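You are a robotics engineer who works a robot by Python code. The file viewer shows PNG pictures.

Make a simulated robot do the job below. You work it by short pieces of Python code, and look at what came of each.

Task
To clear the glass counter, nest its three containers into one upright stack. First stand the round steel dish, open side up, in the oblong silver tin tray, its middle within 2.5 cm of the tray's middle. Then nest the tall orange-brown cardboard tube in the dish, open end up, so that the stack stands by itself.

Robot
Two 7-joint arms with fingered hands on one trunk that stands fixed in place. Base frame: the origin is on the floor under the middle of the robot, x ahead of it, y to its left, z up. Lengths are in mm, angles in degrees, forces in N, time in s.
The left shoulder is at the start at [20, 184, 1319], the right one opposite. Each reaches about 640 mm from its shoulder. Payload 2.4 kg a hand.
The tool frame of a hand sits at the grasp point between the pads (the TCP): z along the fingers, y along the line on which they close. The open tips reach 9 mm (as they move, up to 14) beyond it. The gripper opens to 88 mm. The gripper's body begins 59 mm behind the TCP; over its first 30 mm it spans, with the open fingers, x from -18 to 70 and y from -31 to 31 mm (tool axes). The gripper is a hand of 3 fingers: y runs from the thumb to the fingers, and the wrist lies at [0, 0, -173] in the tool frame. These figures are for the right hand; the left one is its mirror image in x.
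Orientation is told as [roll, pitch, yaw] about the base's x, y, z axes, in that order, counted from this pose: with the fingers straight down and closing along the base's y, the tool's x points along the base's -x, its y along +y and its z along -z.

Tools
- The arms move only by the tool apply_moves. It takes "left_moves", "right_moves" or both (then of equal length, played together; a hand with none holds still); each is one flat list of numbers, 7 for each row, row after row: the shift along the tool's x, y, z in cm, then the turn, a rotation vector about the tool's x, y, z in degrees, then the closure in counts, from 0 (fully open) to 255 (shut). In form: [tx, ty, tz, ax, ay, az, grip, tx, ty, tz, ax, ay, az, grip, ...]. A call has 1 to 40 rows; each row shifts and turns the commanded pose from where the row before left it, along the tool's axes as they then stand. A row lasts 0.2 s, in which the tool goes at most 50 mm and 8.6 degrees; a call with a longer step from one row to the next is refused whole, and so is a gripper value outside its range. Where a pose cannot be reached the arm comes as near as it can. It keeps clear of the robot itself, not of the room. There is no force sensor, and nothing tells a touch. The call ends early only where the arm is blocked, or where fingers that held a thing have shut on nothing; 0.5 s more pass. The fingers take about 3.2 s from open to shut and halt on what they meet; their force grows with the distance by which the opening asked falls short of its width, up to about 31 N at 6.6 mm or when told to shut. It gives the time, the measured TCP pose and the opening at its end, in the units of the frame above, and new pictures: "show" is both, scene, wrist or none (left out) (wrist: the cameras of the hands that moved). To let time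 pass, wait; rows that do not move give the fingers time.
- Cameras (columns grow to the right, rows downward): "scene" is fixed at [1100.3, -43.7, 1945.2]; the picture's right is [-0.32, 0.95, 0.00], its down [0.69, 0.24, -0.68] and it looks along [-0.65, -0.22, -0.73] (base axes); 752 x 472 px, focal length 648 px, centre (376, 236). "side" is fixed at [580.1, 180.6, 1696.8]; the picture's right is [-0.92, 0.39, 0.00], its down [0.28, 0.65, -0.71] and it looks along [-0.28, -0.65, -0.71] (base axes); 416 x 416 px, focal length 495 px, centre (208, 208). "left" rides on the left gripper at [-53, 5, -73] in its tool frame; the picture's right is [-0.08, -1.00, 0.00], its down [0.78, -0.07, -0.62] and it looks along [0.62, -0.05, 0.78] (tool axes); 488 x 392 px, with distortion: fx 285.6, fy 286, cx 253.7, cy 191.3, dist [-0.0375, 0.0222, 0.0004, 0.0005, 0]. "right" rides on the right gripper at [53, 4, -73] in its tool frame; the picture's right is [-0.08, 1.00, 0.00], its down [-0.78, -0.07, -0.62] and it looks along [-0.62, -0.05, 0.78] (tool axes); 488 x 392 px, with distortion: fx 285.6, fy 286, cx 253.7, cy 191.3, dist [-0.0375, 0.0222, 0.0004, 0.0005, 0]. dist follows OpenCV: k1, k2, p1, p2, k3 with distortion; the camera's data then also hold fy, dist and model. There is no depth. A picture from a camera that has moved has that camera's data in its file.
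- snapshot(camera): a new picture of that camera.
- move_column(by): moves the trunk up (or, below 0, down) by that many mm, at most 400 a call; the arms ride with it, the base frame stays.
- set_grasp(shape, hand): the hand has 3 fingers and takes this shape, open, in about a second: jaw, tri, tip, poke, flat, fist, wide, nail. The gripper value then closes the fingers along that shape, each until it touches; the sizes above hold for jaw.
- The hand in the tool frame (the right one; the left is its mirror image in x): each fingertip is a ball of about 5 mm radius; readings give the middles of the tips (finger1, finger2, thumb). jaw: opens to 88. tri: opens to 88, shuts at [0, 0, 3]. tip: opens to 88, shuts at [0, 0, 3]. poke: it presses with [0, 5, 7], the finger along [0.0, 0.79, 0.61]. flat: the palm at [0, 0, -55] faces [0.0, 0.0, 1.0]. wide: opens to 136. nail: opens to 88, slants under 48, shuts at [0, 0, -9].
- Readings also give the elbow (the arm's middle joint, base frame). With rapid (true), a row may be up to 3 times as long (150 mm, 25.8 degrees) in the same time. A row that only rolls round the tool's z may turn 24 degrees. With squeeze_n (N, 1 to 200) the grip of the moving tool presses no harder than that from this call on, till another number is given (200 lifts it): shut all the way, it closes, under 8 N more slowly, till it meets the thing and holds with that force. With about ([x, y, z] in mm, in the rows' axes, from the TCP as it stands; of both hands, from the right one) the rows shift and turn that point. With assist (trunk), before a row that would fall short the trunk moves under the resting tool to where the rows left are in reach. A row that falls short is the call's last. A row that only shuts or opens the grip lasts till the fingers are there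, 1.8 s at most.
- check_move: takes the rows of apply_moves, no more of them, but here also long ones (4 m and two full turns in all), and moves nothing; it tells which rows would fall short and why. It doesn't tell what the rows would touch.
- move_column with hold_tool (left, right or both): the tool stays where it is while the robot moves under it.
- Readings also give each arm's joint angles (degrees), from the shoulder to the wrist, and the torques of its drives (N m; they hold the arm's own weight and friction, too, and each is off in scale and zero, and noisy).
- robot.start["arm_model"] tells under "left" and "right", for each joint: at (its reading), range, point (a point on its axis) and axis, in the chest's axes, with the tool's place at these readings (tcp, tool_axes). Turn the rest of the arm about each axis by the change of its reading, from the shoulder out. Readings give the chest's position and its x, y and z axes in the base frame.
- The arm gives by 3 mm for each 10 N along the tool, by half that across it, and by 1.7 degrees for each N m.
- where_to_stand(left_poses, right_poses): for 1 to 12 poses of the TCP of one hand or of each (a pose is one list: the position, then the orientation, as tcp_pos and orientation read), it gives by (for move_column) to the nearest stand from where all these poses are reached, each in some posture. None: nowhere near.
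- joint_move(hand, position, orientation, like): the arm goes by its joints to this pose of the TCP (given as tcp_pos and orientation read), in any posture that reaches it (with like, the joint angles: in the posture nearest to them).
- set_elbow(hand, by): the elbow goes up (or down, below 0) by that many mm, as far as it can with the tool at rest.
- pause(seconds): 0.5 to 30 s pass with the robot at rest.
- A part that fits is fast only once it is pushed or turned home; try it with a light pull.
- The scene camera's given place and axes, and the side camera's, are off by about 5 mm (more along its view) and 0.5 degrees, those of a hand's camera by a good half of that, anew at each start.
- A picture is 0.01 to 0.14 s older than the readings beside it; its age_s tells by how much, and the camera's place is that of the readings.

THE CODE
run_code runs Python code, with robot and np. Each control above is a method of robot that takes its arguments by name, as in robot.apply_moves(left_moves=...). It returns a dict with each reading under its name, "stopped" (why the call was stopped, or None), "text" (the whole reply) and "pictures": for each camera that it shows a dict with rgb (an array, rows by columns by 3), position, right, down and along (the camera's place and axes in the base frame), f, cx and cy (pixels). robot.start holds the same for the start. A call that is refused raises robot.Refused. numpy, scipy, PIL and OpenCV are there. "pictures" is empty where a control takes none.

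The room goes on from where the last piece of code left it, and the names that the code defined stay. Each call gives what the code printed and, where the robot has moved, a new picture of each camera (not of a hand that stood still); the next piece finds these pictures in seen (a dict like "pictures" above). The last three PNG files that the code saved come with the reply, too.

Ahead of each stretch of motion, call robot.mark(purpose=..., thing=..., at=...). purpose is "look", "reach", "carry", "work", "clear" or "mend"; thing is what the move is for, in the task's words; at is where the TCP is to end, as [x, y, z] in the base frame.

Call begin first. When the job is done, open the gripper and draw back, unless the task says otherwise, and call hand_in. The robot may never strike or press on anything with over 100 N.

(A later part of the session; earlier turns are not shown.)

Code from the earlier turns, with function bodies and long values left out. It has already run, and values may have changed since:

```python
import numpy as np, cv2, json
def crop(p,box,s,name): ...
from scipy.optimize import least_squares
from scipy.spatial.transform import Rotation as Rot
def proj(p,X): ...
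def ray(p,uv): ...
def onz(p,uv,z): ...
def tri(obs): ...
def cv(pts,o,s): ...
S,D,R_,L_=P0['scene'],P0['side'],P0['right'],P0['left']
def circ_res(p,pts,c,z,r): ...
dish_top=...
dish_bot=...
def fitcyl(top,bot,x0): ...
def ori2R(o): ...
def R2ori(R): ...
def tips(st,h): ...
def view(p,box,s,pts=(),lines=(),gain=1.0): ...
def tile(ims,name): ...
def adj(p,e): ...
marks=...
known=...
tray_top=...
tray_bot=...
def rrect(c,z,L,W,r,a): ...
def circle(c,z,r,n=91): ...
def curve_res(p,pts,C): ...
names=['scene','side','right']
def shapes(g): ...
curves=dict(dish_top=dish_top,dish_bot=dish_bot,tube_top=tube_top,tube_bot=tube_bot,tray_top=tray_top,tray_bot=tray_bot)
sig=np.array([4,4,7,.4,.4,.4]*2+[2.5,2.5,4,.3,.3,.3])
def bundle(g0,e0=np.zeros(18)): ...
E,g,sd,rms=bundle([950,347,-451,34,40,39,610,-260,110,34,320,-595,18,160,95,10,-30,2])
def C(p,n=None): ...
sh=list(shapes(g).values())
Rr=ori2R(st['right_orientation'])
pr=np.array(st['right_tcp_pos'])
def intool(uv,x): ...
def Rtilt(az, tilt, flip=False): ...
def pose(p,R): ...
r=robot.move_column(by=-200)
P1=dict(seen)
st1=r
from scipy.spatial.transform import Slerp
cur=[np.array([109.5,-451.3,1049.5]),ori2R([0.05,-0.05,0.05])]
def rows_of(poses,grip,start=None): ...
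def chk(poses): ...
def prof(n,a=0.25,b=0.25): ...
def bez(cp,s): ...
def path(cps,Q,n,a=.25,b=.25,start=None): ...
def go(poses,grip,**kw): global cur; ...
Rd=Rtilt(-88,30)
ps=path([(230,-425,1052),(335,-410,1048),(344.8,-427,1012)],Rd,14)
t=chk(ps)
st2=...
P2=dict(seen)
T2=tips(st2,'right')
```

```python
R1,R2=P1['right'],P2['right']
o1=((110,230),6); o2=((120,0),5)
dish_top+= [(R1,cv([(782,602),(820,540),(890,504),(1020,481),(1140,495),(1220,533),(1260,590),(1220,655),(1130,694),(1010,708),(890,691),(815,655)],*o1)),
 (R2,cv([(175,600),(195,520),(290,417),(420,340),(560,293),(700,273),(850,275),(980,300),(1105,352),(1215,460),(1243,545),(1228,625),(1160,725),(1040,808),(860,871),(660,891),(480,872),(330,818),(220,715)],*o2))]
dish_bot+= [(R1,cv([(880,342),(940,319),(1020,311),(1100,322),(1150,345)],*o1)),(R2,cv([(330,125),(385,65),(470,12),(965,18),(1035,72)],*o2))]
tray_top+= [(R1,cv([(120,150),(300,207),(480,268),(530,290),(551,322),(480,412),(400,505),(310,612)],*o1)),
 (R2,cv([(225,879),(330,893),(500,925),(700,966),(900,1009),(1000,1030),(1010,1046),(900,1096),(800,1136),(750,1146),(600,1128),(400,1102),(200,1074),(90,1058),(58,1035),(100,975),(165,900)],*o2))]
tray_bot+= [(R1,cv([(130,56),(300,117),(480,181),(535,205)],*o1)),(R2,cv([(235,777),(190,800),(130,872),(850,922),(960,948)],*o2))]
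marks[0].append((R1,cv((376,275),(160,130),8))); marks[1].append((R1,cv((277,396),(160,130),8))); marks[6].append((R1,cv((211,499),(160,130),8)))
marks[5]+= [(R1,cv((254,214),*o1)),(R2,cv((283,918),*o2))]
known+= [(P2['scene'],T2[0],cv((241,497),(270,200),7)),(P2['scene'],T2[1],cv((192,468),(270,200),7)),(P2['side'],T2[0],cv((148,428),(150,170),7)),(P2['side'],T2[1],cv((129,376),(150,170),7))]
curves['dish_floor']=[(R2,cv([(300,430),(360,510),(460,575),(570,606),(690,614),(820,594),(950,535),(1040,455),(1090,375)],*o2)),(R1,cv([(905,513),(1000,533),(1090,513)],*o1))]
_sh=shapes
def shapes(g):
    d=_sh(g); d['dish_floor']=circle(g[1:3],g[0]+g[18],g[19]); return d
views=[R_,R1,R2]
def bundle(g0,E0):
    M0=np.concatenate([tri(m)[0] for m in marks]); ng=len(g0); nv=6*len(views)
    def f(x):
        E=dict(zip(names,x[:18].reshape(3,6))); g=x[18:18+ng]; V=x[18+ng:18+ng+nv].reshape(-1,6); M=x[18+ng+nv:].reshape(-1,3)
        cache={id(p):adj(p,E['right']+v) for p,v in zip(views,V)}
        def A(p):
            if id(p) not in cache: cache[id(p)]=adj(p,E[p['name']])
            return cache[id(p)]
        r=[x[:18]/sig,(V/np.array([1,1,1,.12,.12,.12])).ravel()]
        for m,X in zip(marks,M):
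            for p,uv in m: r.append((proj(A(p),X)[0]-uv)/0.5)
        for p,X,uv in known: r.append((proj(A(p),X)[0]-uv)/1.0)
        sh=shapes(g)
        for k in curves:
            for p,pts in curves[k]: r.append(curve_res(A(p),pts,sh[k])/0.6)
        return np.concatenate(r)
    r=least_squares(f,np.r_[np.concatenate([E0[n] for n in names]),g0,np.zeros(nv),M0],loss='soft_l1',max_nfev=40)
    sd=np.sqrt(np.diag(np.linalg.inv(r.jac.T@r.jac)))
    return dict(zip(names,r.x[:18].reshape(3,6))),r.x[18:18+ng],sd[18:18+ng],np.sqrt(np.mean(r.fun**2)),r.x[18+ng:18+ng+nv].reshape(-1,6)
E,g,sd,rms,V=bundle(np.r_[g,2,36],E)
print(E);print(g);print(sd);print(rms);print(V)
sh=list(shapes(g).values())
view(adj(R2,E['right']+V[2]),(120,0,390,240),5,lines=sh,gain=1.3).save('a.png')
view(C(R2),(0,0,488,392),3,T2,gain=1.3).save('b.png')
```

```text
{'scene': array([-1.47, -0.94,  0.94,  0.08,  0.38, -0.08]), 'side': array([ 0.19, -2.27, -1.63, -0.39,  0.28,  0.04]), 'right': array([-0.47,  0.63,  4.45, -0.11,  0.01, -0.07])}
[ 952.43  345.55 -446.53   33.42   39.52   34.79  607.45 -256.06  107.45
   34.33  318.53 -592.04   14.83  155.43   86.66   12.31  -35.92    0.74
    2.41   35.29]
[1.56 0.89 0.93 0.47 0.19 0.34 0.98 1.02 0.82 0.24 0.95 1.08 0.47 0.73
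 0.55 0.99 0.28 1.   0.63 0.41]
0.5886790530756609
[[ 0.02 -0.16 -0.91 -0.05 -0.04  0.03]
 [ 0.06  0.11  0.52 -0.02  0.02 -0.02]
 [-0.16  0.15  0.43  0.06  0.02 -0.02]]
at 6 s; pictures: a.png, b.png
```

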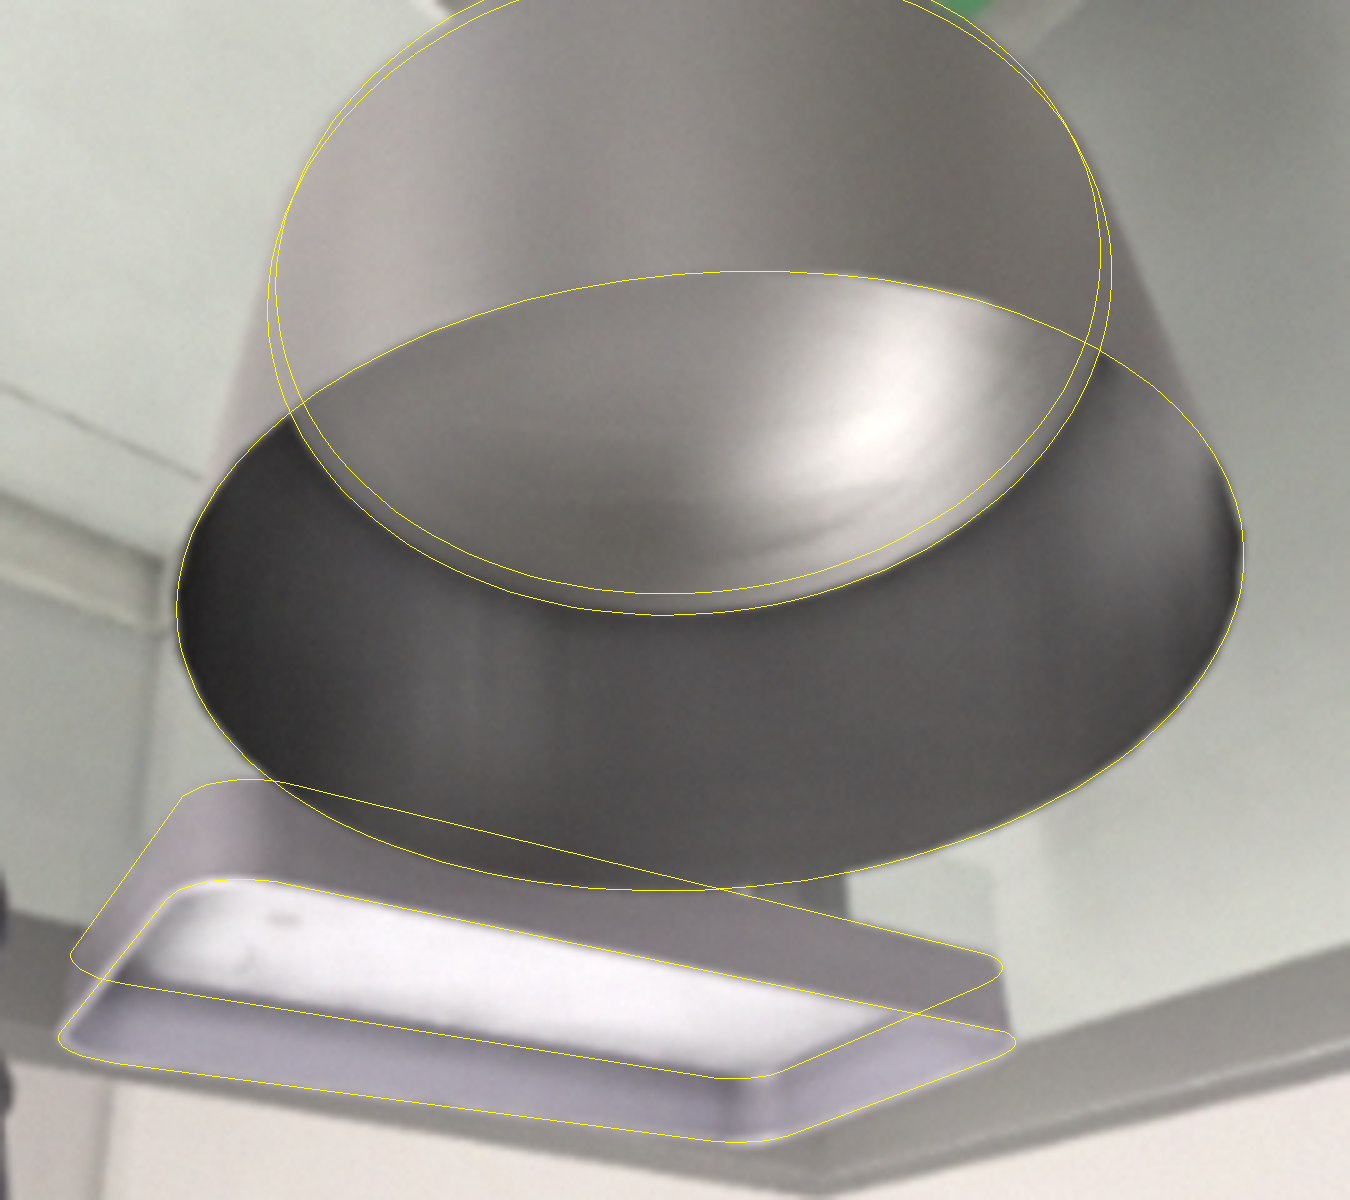

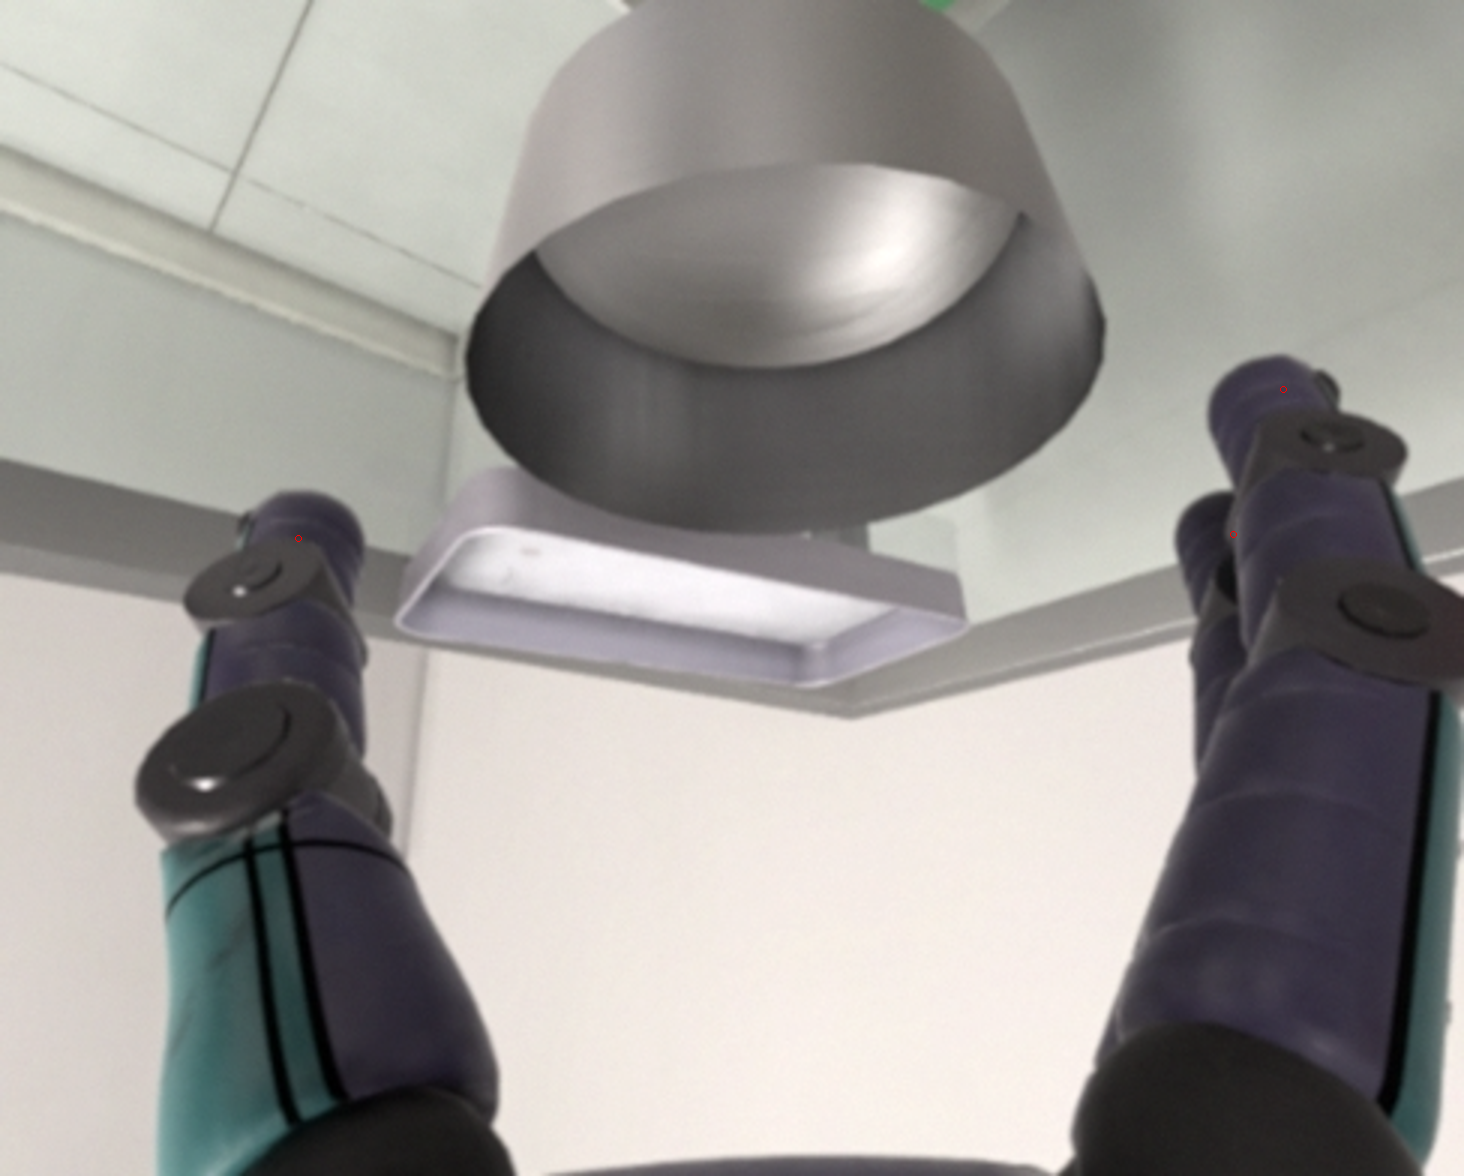

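```python
robot.mark(purpose='reach',thing='round steel dish',at=[345.7,-449.5,980.3])
cur[0]=0.75*np.array(st2['right_tcp_pos'])+0.25*cur[0]
ps=path([(345.7,-441,996),(345.7,-449.5,980.3)],Rd,6,a=.25,b=.6)
ps+=[ps[-1]]*2
st3=go(ps,[0]*6+[255]*2,squeeze_n=12)
```

```text
stopped None
time_s: 9.2
right_tcp_pos: [346.0, -450.6, 981.4]
right_orientation: [0.0, -29.9, -87.7]
right_grip_width: 73.2
right_shape: jaw
right_fingertips: [[7.9, 41.3, 4.2], [-8.4, 40.9, 3.9], [0.2, -42.0, 2.8]]
right_joint angles: [91.3, -12.7, -91.0, 87.4, -98.5, 62.1, 104.7]
right_joint torques: [7.53, 0.28, -3.99, -0.05, -0.05, -0.2, 0.03]
right_elbow: [257.8, -156.9, 1124.5]
right joints allow a turn about the tool's z of: [60.0, -310.0]
trunk travel left (down, up): [-332.0, 498.0]
chest position: [-0.2, 0.4, 1118.1]
chest axes: [[1.0, 0.0, -0.0003], [0.0, 1.0, 0.0001], [0.0003, -0.0001, 1.0]]
cmd [ 345.7 -449.5  980.3] [ -0. -30. -88.]
at 9 s; pictures: scene, right, side
```

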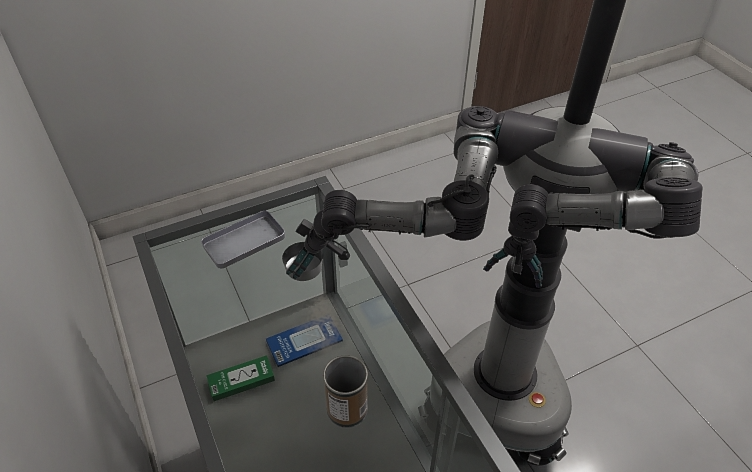

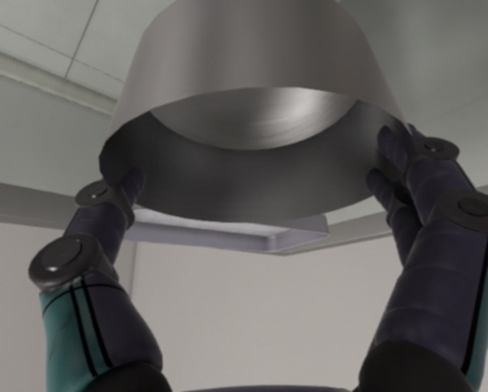

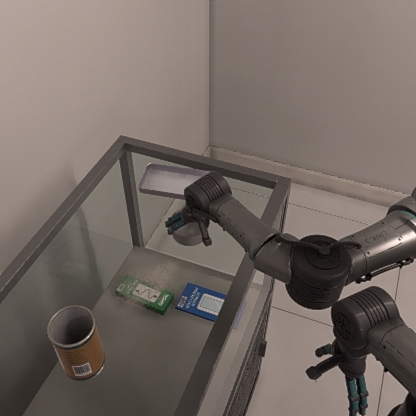

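```python
P3=dict(seen)
for k in P3: P3[k]['name']=k
T3=tips(st3,'right')
view(C(P3['right']),(20,0,488,290),3,T3,lines=sh,gain=1.6).save('a.png')
view(C(P3['right']),(80,0,440,270),4,gain=1.8).save('b.png')
tile([view(C(P3['scene']),(270,200,370,290),7,T3,lines=sh[:2],gain=1.5),view(C(P3['side']),(150,170,240,260),7,T3,lines=sh[:2],gain=1.5)],'c.png')
```

```text
at 9 s; pictures: a.png, b.png, c.png
```

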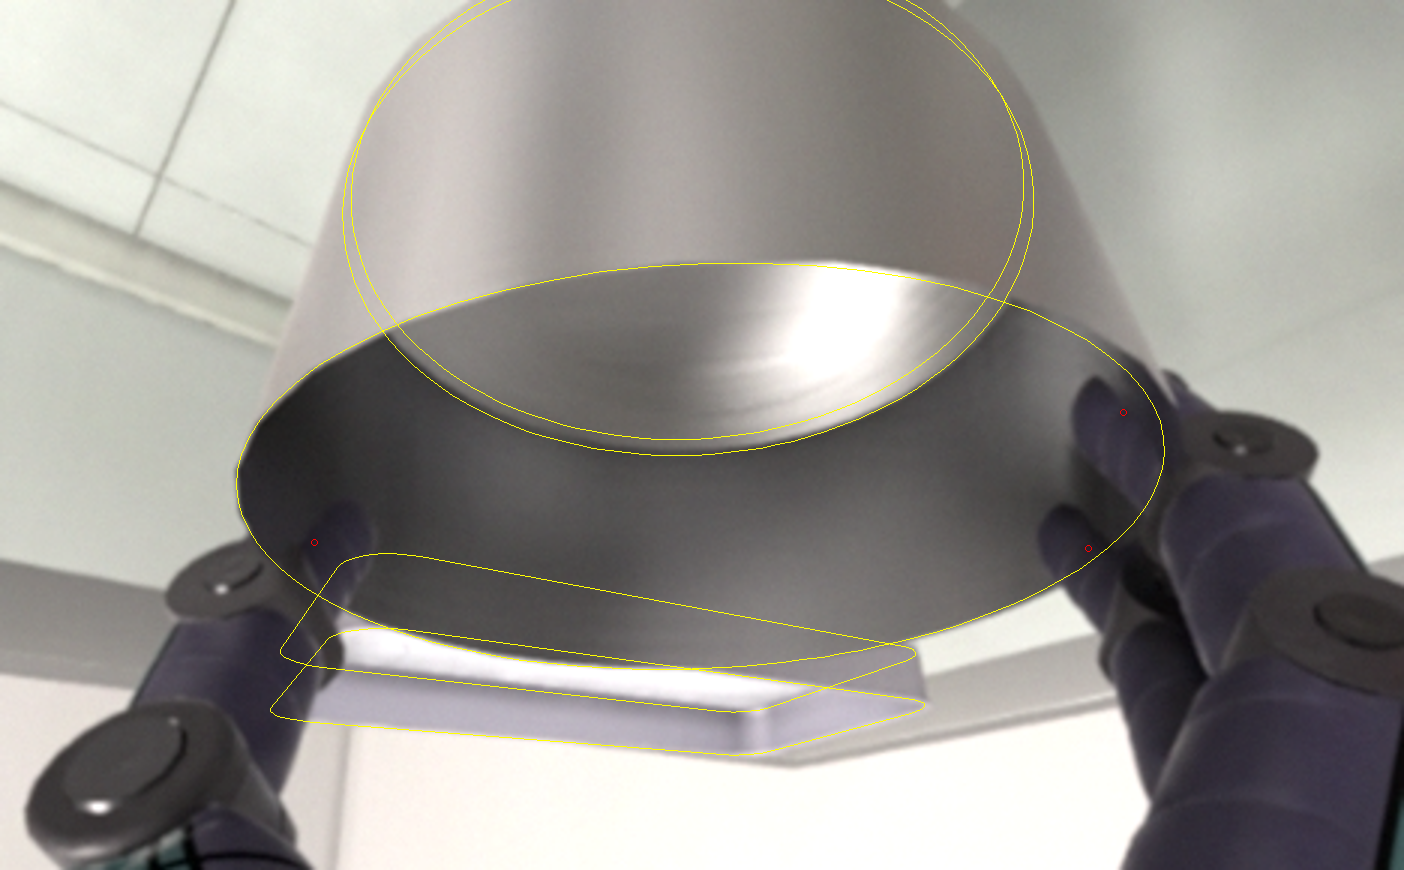

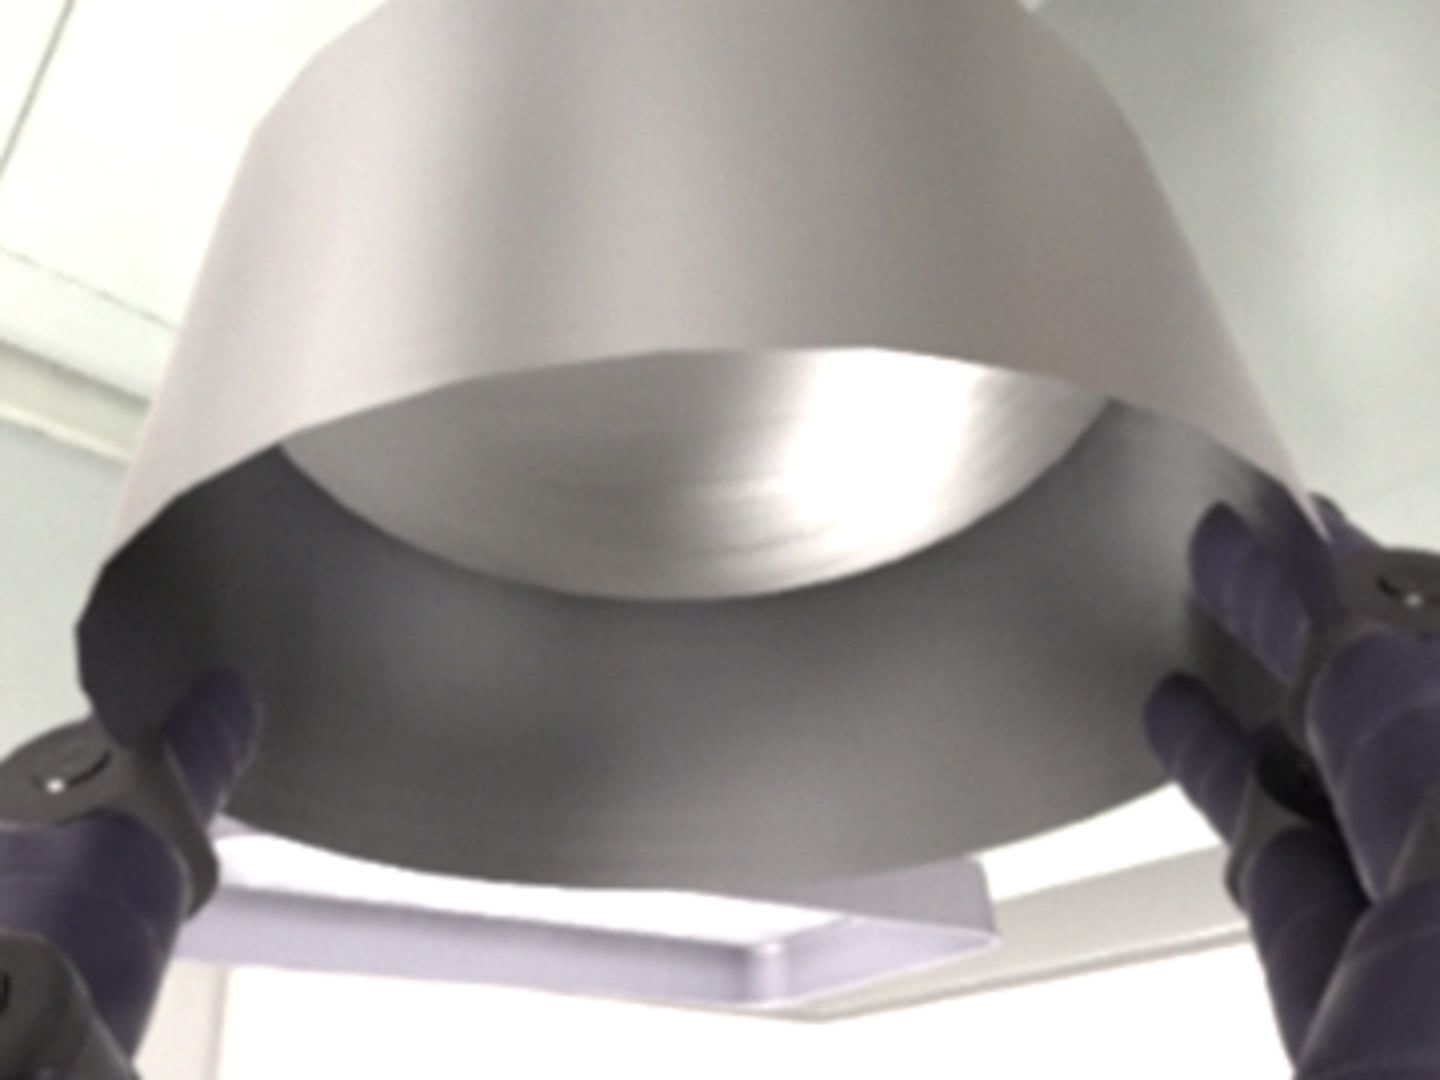

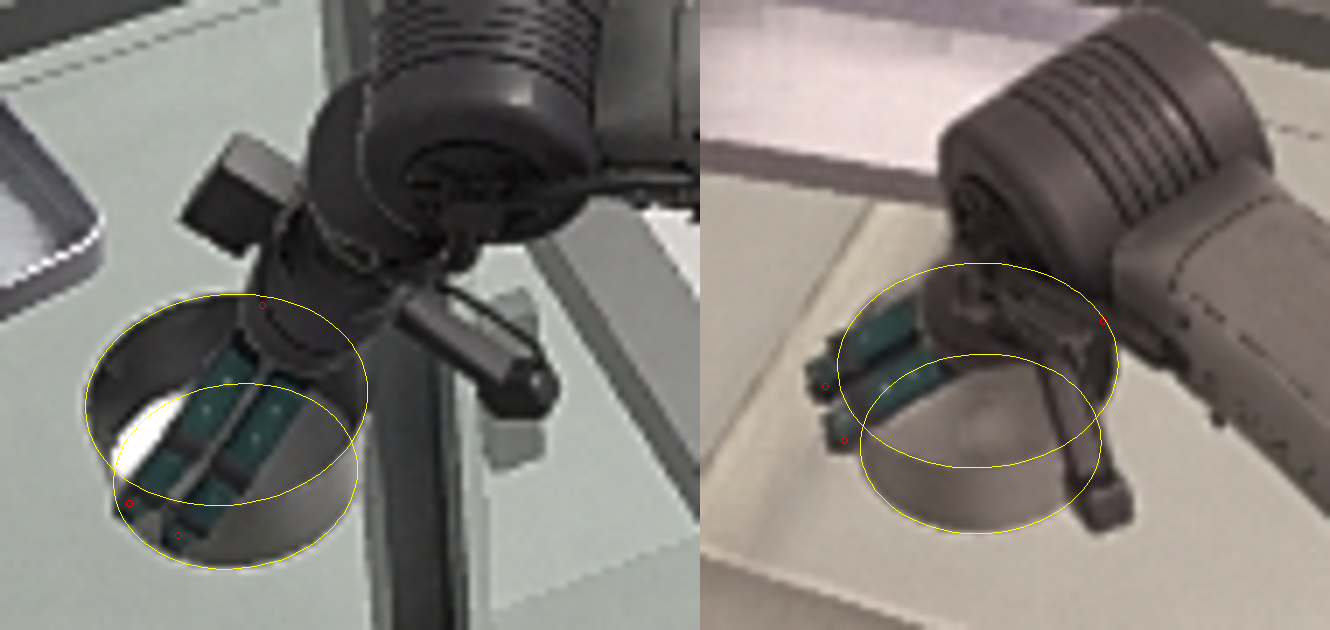

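```python
off=np.array([0,-3.5]); tgt=g[10:12]+off
ps=path([(345.7,-449.5,1030),(342,-470,1035),(tgt[0]+2,tgt[1]+8,1040),(tgt[0],tgt[1],1004)],Rd,13,a=.4,b=.4)
t=chk(ps+[(np.r_[tgt,981],Rd)]);print(t)
if 'every row is in reach' in t:
    robot.mark(purpose='carry',thing='round steel dish',at=[float(tgt[0]),float(tgt[1]),981.5])
    st4=go(ps,255)
```

```text
every row is in reach
right fingertips at the last pose, as now bent (base frame): [[360.0, -589.0, 974.0], [361.0, -603.0, 982.0], [277.0, -598.0, 979.0]]
stopped None
time_s: 12.2
right_tcp_pos: [319.7, -594.5, 1004.7]
right_orientation: [-0.1, -30.1, -88.2]
right_grip_width: 73.1
right_shape: jaw
right_fingertips: [[7.9, 41.3, 4.2], [-8.4, 40.9, 3.9], [0.2, -42.0, 2.8]]
right_joint angles: [95.2, 23.8, -92.6, 48.9, -101.7, 64.6, 106.9]
right_joint torques: [6.71, -0.91, -2.83, 0.2, -0.04, -0.17, -0.01]
right_elbow: [228.6, -306.5, 1140.6]
right joints allow a turn about the tool's z of: [60.0, -290.0]
trunk travel left (down, up): [-332.0, 498.0]
chest position: [-0.2, 0.3, 1118.1]
chest axes: [[1.0, 0.0, -0.0003], [0.0, 1.0, 0.0002], [0.0003, -0.0002, 1.0]]
cmd [ 318.53 -595.54 1004.  ] [ -0. -30. -88.]
at 12 s; pictures: scene, right, side
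```

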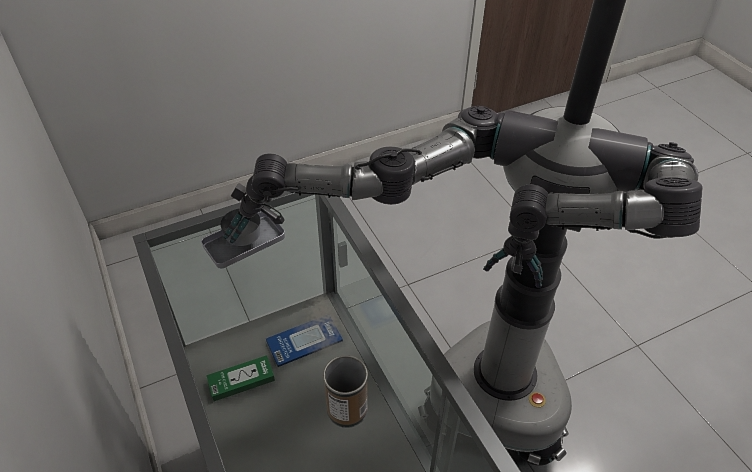

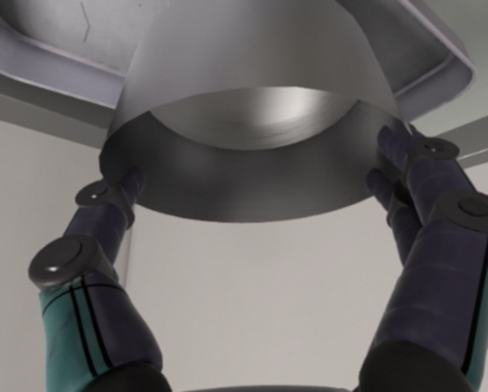

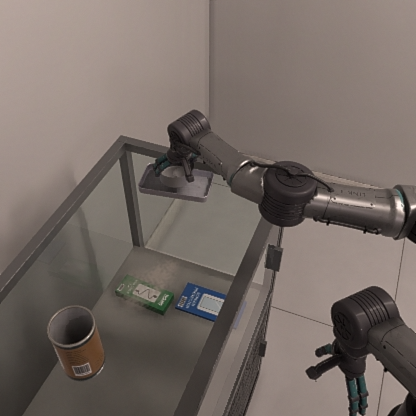

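```python
P4=dict(seen)
for k in P4: P4[k]['name']=k
d=np.array(st4['right_tcp_pos'])-np.array(st3['right_tcp_pos'])
print('dish centre',g[1:3]+d[:2],'tray',g[10:12],'lift',d[2])
s4=[sh[0]+d,sh[1]+d,sh[4],sh[5]]
view(C(P4['right']),(0,0,488,260),3,lines=s4,gain=1.6).save('a.png')
tile([view(C(P4['scene']),(195,185,295,275),7,lines=s4,gain=1.5),view(C(P4['side']),(130,130,220,220),7,lines=s4,gain=1.5)],'c.png')
```

```text
dish centre [ 319.25 -590.43] tray [ 318.53 -592.04] lift 23.300000000000068
at 12 s; pictures: a.png, c.png
```

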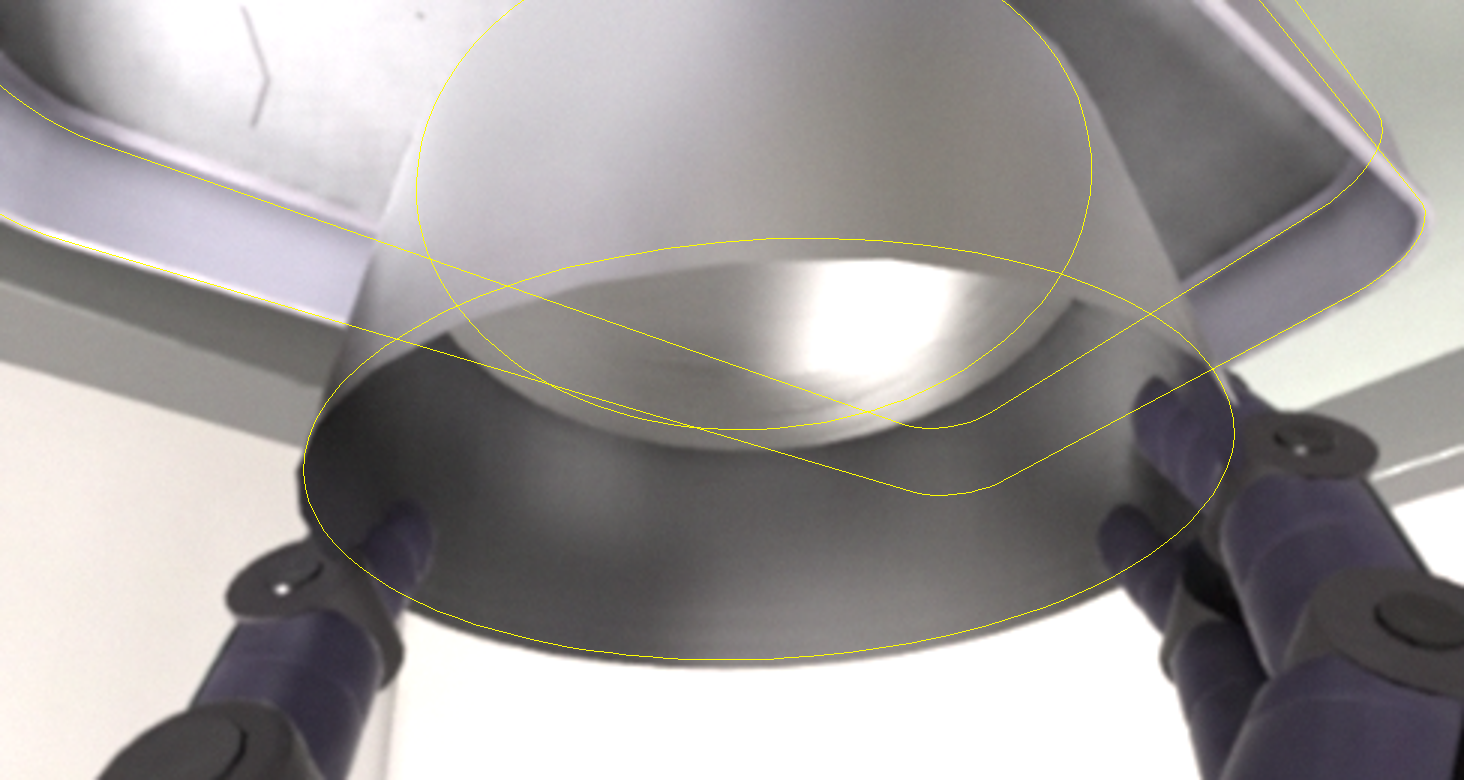

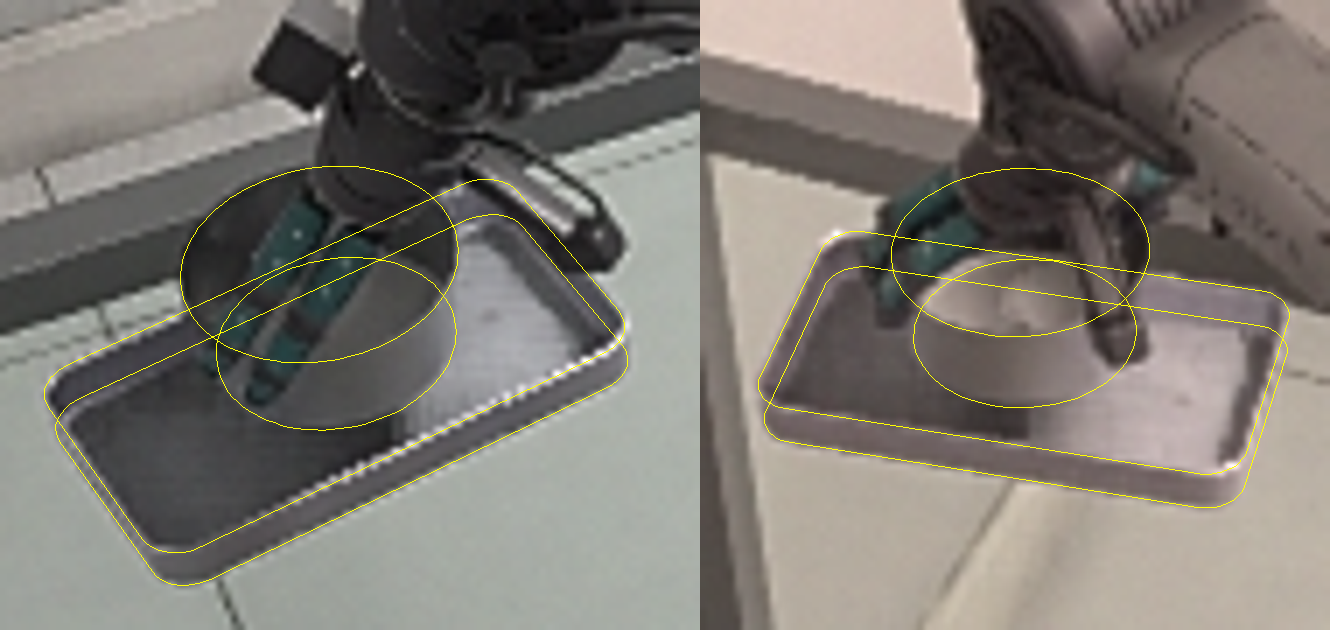

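```python
robot.mark(purpose='carry',thing='round steel dish',at=[318.2,-596.2,981.0])
st5=go(path([(318.2,-596.2,981.0)],Rd,6,a=.25,b=.7),255)
```

```text
stopped None
time_s: 13.7
right_tcp_pos: [317.7, -595.8, 981.0]
right_orientation: [0.0, -30.0, -88.2]
right_grip_width: 73.1
right_shape: jaw
right_fingertips: [[7.9, 41.3, 4.2], [-8.4, 40.9, 3.9], [0.2, -42.0, 2.8]]
right_joint angles: [92.2, 23.6, -90.3, 50.1, -100.0, 61.8, 106.3]
right_joint torques: [6.64, 0.47, -2.84, -0.05, -0.08, -0.12, 0.01]
right_elbow: [227.3, -303.8, 1126.9]
right joints allow a turn about the tool's z of: [60.0, -290.0]
trunk travel left (down, up): [-332.0, 498.0]
chest position: [-0.3, 0.3, 1118.1]
chest axes: [[1.0, 0.0, -0.0003], [0.0, 1.0, 0.0002], [0.0003, -0.0002, 1.0]]
cmd [ 318.2 -596.2  981. ] [ -0. -30. -88.]
at 14 s; pictures: scene, right, side
```

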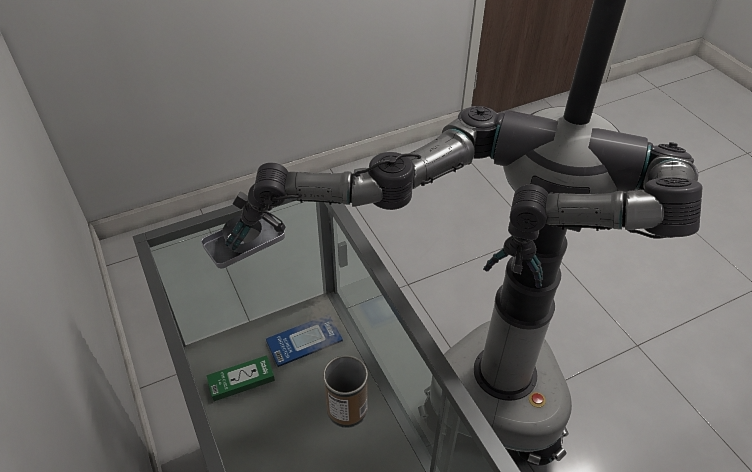

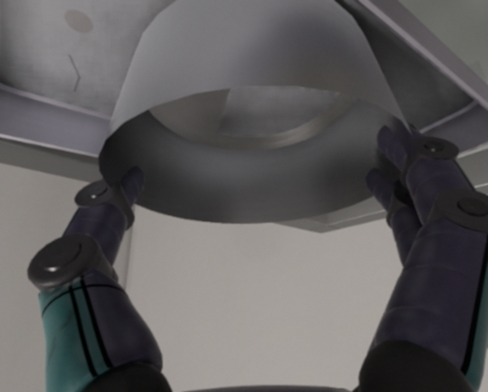

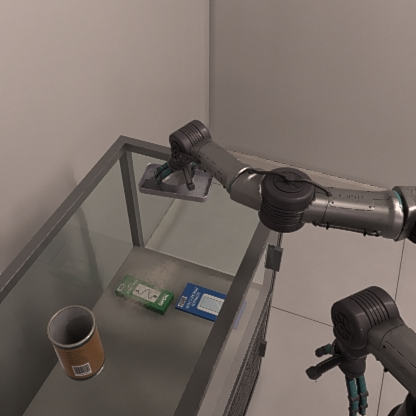

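```python
P5=dict(seen)
for k in P5: P5[k]['name']=k
d=np.r_[g[10:12]-g[1:3],1]
s4=[sh[0]+d,sh[1]+d,sh[4],sh[5]]
view(C(P5['right']),(0,0,488,260),3,lines=s4,gain=1.6).save('a.png')
tile([view(C(P5['scene']),(195,185,295,275),7,lines=s4,gain=1.5),view(C(P5['side']),(130,130,220,220),7,lines=s4,gain=1.5)],'c.png')
def edge(p,u,v0,v1):
    a=p['rgb'][v0:v1,u-4:u+5].astype(float).mean((1,2)); dd=np.abs(np.diff(a)); i=dd.argmax(); w=dd[max(i-2,0):i+3]
    return v0+(w*np.arange(max(i-2,0),max(i-2,0)+len(w))).sum()/w.sum()+1
for P in (P3,P4,P5): print([round(edge(P['right'],u,a,b),2) for u,a,b in [(245,214,228),(295,78,96),(240,142,158)]])
```

```text
[np.float64(222.94), np.float64(87.42), np.float64(149.8)]
[np.float64(223.0), np.float64(86.97), np.float64(149.87)]
[np.float64(223.74), np.float64(86.08), np.float64(150.95)]
at 14 s; pictures: a.png, c.png
```

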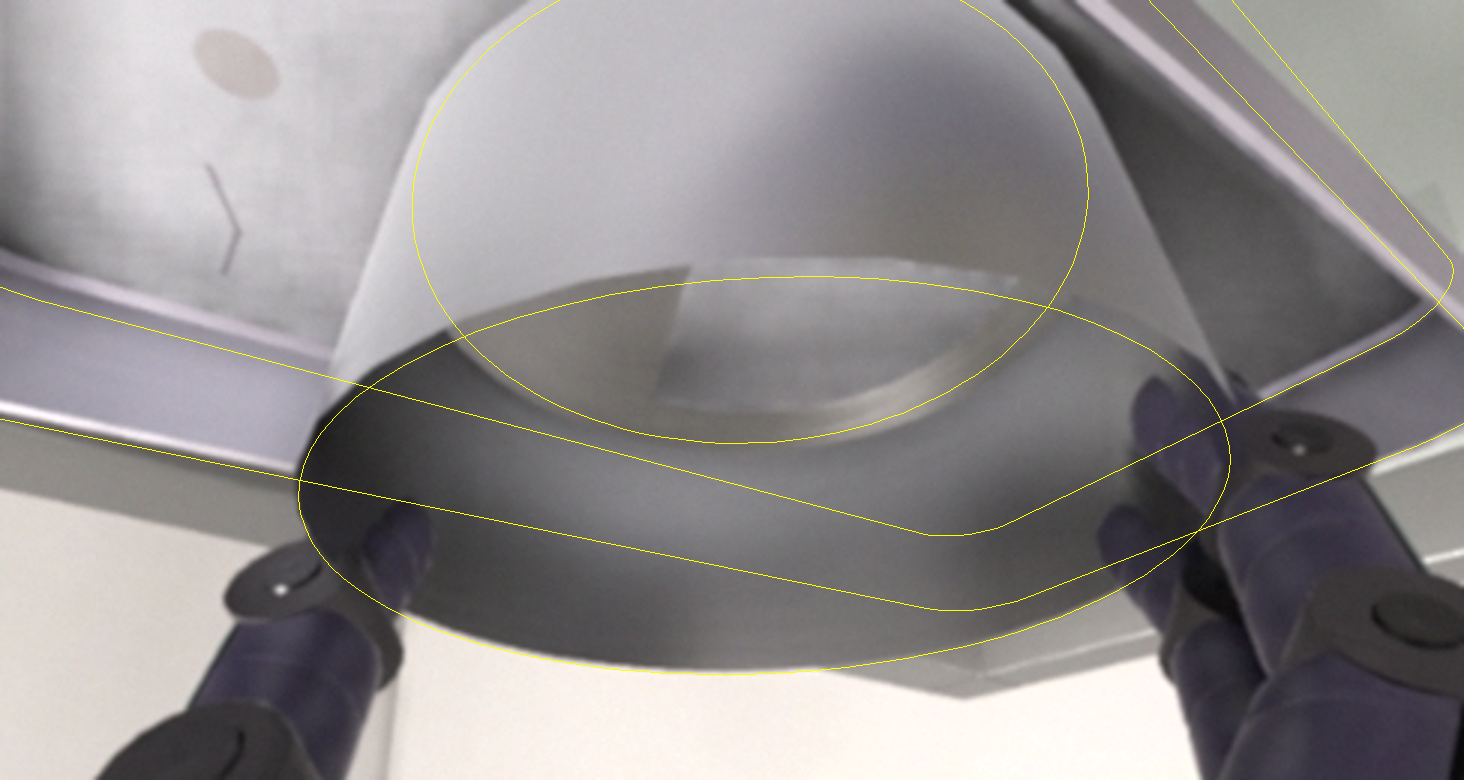

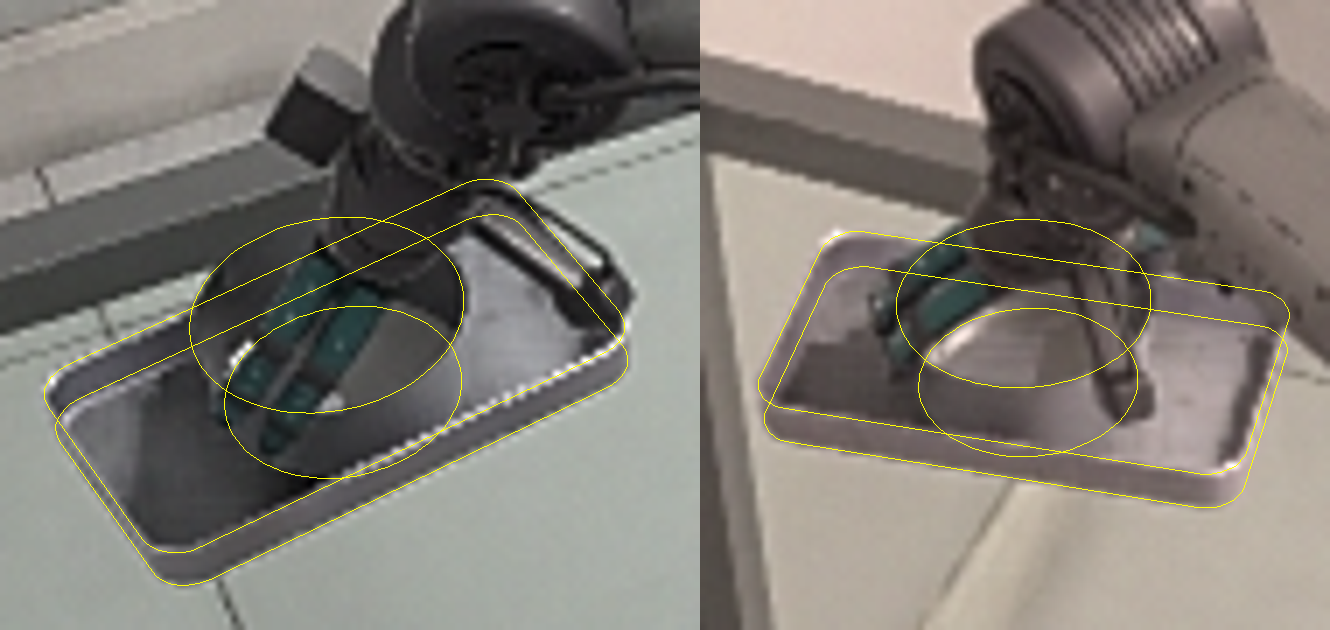

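```python
robot.mark(purpose='clear',thing='round steel dish',at=[320,-580,1020])
ps=[tuple(cur)]*2+path([(318.2,-591,1000),(320,-580,1020)],Rd,5,a=.6,b=.2)
st6=go(ps,0)
hand=[(x,y,z,6.5) for x in(-8,8) for y,z in [(49,3),(46,-10),(42,-21),(38,-31),(30,-44),(22,-56)]]+[(0,y,z,7) for y,z in [(-50,3),(-48,-10),(-44,-20),(-40,-30),(-32,-43),(-24,-55)]]+[(0,0,-75,20),(58,4,-75,14),(35,0,-85,12)]
hand=np.array(hand,float)
def clear_cyl(ps,c,ztop,r):
    out=[]
    for p,R in ps:
        X=p+hand[:,:3]@R.T
        dr=np.linalg.norm(X[:,:2]-c,axis=1)-r; dz=X[:,2]-ztop
        d=np.where((dr>0)&(dz>0),np.hypot(dr,dz),np.maximum(dr,dz))-hand[:,3]; out.append(d.min())
    return np.array(out)
Rt=Rtilt(-7,65)
pt=np.array([606.5,-255.4,1030])
cps=[(370,-520,1090),(540,-330,1110),(555,-232,1090),pt]
ps=path(cps,Rt,18,a=.25,b=.5)
print(chk(ps)); print(clear_cyl(ps,g[6:8],1060,34.4))
for p,R in ps:
    w=p-173*R[:,2]; print(p,w,round(np.linalg.norm(w-[19.5,-184,1118])))
```

```text
stopped None
time_s: 16.3
right_tcp_pos: [319.4, -579.4, 1020.0]
right_orientation: [0.0, -29.9, -88.1]
right_grip_width: 88.3
right_shape: jaw
right_fingertips: [[8.0, 48.9, 3.5], [-8.4, 49.2, 4.2], [0.4, -50.3, 3.4]]
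right_joint angles: [97.4, 18.6, -93.8, 56.3, -102.1, 65.8, 104.1]
right_joint torques: [6.75, -0.47, -3.11, -0.59, -0.08, -0.1, 0.07]
right_elbow: [237.6, -282.5, 1151.0]
right joints allow a turn about the tool's z of: [60.0, -290.0]
trunk travel left (down, up): [-332.0, 498.0]
chest position: [-0.3, 0.4, 1118.1]
chest axes: [[1.0, 0.0, -0.0003], [0.0, 1.0, 0.0001], [0.0003, -0.0001, 1.0]]
cmd [ 320. -580. 1020.] [ -0. -30. -88.]
every row is in reach
right fingertips at the last pose, as now bent (base frame): [[613.0, -206.0, 1021.0], [620.0, -207.0, 1035.0], [604.0, -305.0, 1029.0]]
[319.4  308.65 291.23 269.5  235.49 198.69 162.49 127.18  93.19  61.57
  34.97  16.98   7.28   8.07   8.88   7.23   6.04   4.79]
[ 323.08 -576.32 1024.03] [ 317.61 -488.99 1173.27] 430
[ 332.68 -564.96 1034.21] [ 320.09 -475.34 1181.64] 423
[ 348.59 -546.18 1046.73] [ 324.95 -453.84 1191.1 ] 414
[ 368.95 -521.87 1058.69] [ 331.64 -427.54 1198.83] 404
[ 391.03 -495.01 1068.61] [ 339.16 -400.19 1203.69] 395
[ 413.21 -467.39 1076.33] [ 346.97 -373.79 1205.86] 389
[ 435.27 -439.22 1082.2 ] [ 355.06 -348.54 1205.78] 384
[ 457.13 -410.59 1086.36] [ 363.56 -324.48 1203.66] 381
[ 478.74 -381.59 1088.81] [ 372.59 -301.64 1199.58] 381
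[ 500.02 -352.46 1089.33] [ 382.29 -280.16 1193.46] 383
[ 520.51 -324.18 1087.59] [ 392.61 -260.61 1185.2 ] 387
[ 539.83 -298.04 1083.12] [ 403.42 -243.77 1174.65] 393
[ 557.79 -275.78 1075.38] [ 414.65 -230.74 1161.47] 400
[ 574.24 -259.94 1064.02] [ 426.07 -223.42 1145.51] 409
[ 588.3  -252.96 1050.61] [ 436.61 -223.7  1128.46] 419
[ 598.51 -252.8  1039.28] [ 444.54 -229.07 1114.5 ] 427
[ 604.52 -254.56 1032.31] [ 449.29 -234.28 1105.95] 433
[ 606.5 -255.4 1030. ] [ 450.88 -236.29 1103.11] 435
at 16 s; pictures: scene, right, side
```

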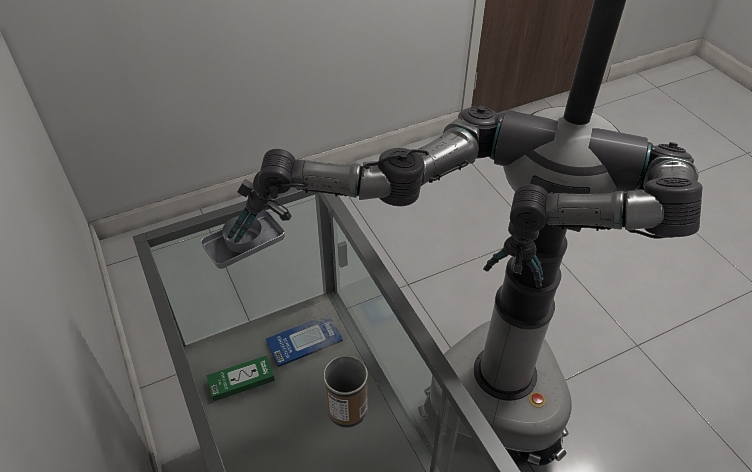

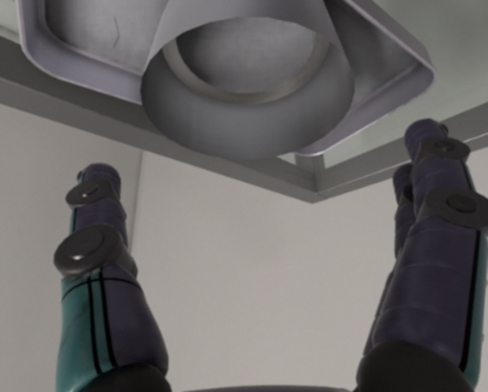

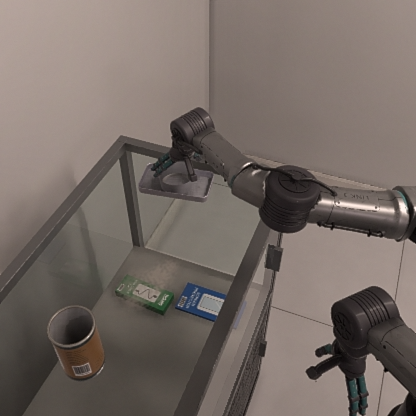

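```python
P6=dict(seen)
for k in P6: P6[k]['name']=k
pre=np.array([578,-251.9,1072])
cps=[(365,-555,1080),(545,-420,1085),pre]
ps=path(cps,Rt,15,a=.25,b=.4)
t=chk(ps);print(t); cl=clear_cyl(ps,g[6:8],1060,34.4);print(cl, clear_cyl(ps,g[10:12],988,40))
print([round(np.linalg.norm(p-173*R[:,2]-[19.5,-184,1118])) for p,R in ps])
if 'every row is in reach' in t and cl.min()>6:
    robot.mark(purpose='reach',thing='cardboard tube',at=[606.5,-255.4,1030])
    st7=go(ps,0)
```

```text
every row is in reach
right fingertips at the last pose, as now bent (base frame): [[585.0, -203.0, 1064.0], [592.0, -204.0, 1078.0], [576.0, -301.0, 1071.0]]
[319.11 306.15 284.48 258.53 221.2  182.2  143.32 104.79  66.93  31.32
   5.99   1.78   3.3   13.34  17.44] [ 28.01  39.46  51.16  61.53  80.88 108.34 140.26 174.64 210.43 246.57
 279.57 307.46 328.68 341.59 344.76]
[431, 428, 423, 418, 414, 410, 408, 407, 407, 407, 407, 407, 407, 407, 407]
at 16 s; pictures: scene, side
```

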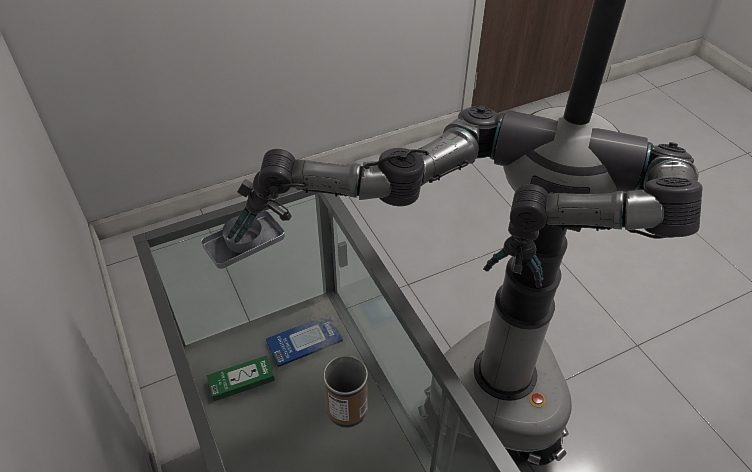

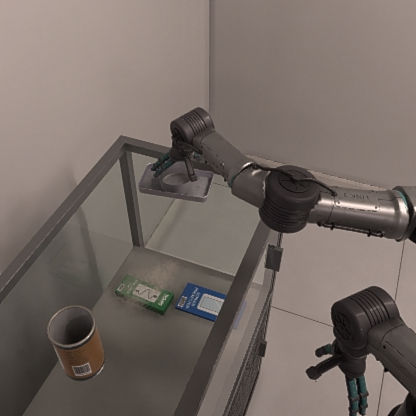

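```python
pre=np.array([572,-251.2,1080])
cps=[(365,-555,1080),(550,-410,1120),pre]
ps=path(cps,Rt,15,a=.25,b=.4)
t=chk(ps);print(t); cl=clear_cyl(ps,g[6:8],1060,34.4);print(cl)
if 'every row is in reach' in t and cl.min()>10:
    robot.mark(purpose='reach',thing='cardboard tube',at=[606.5,-255.4,1030])
    st7=go(ps,0)
```

```text
every row is in reach
right fingertips at the last pose, as now bent (base frame): [[579.0, -202.0, 1072.0], [586.0, -203.0, 1086.0], [570.0, -301.0, 1079.0]]
[319.11 306.49 285.76 260.95 223.56 185.34 147.46 110.21  74.24  42.17
  22.25  15.63  14.    19.77  22.9 ]
stopped None
time_s: 20.4
right_tcp_pos: [575.8, -247.3, 1080.4]
right_orientation: [-0.1, -64.9, -6.8]
right_grip_width: 88.3
right_shape: jaw
right_fingertips: [[8.0, 48.9, 3.5], [-8.4, 49.2, 4.2], [0.4, -50.3, 3.4]]
right_joint angles: [129.1, 13.8, 9.1, 71.7, -134.6, -11.8, 31.6]
right_joint torques: [8.05, -0.21, 1.06, -2.89, -0.13, -0.07, 0.0]
right_elbow: [216.8, -237.3, 1243.0]
right joints allow a turn about the tool's z of: [230.0, -240.0]
trunk travel left (down, up): [-332.0, 498.0]
chest position: [-0.3, 0.0, 1117.7]
chest axes: [[1.0, 0.0, -0.0003], [0.0, 1.0, 0.0001], [0.0003, -0.0001, 1.0]]
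cmd [ 572.  -251.2 1080. ] [  0. -65.  -7.]
at 20 s; pictures: scene, right, side
```

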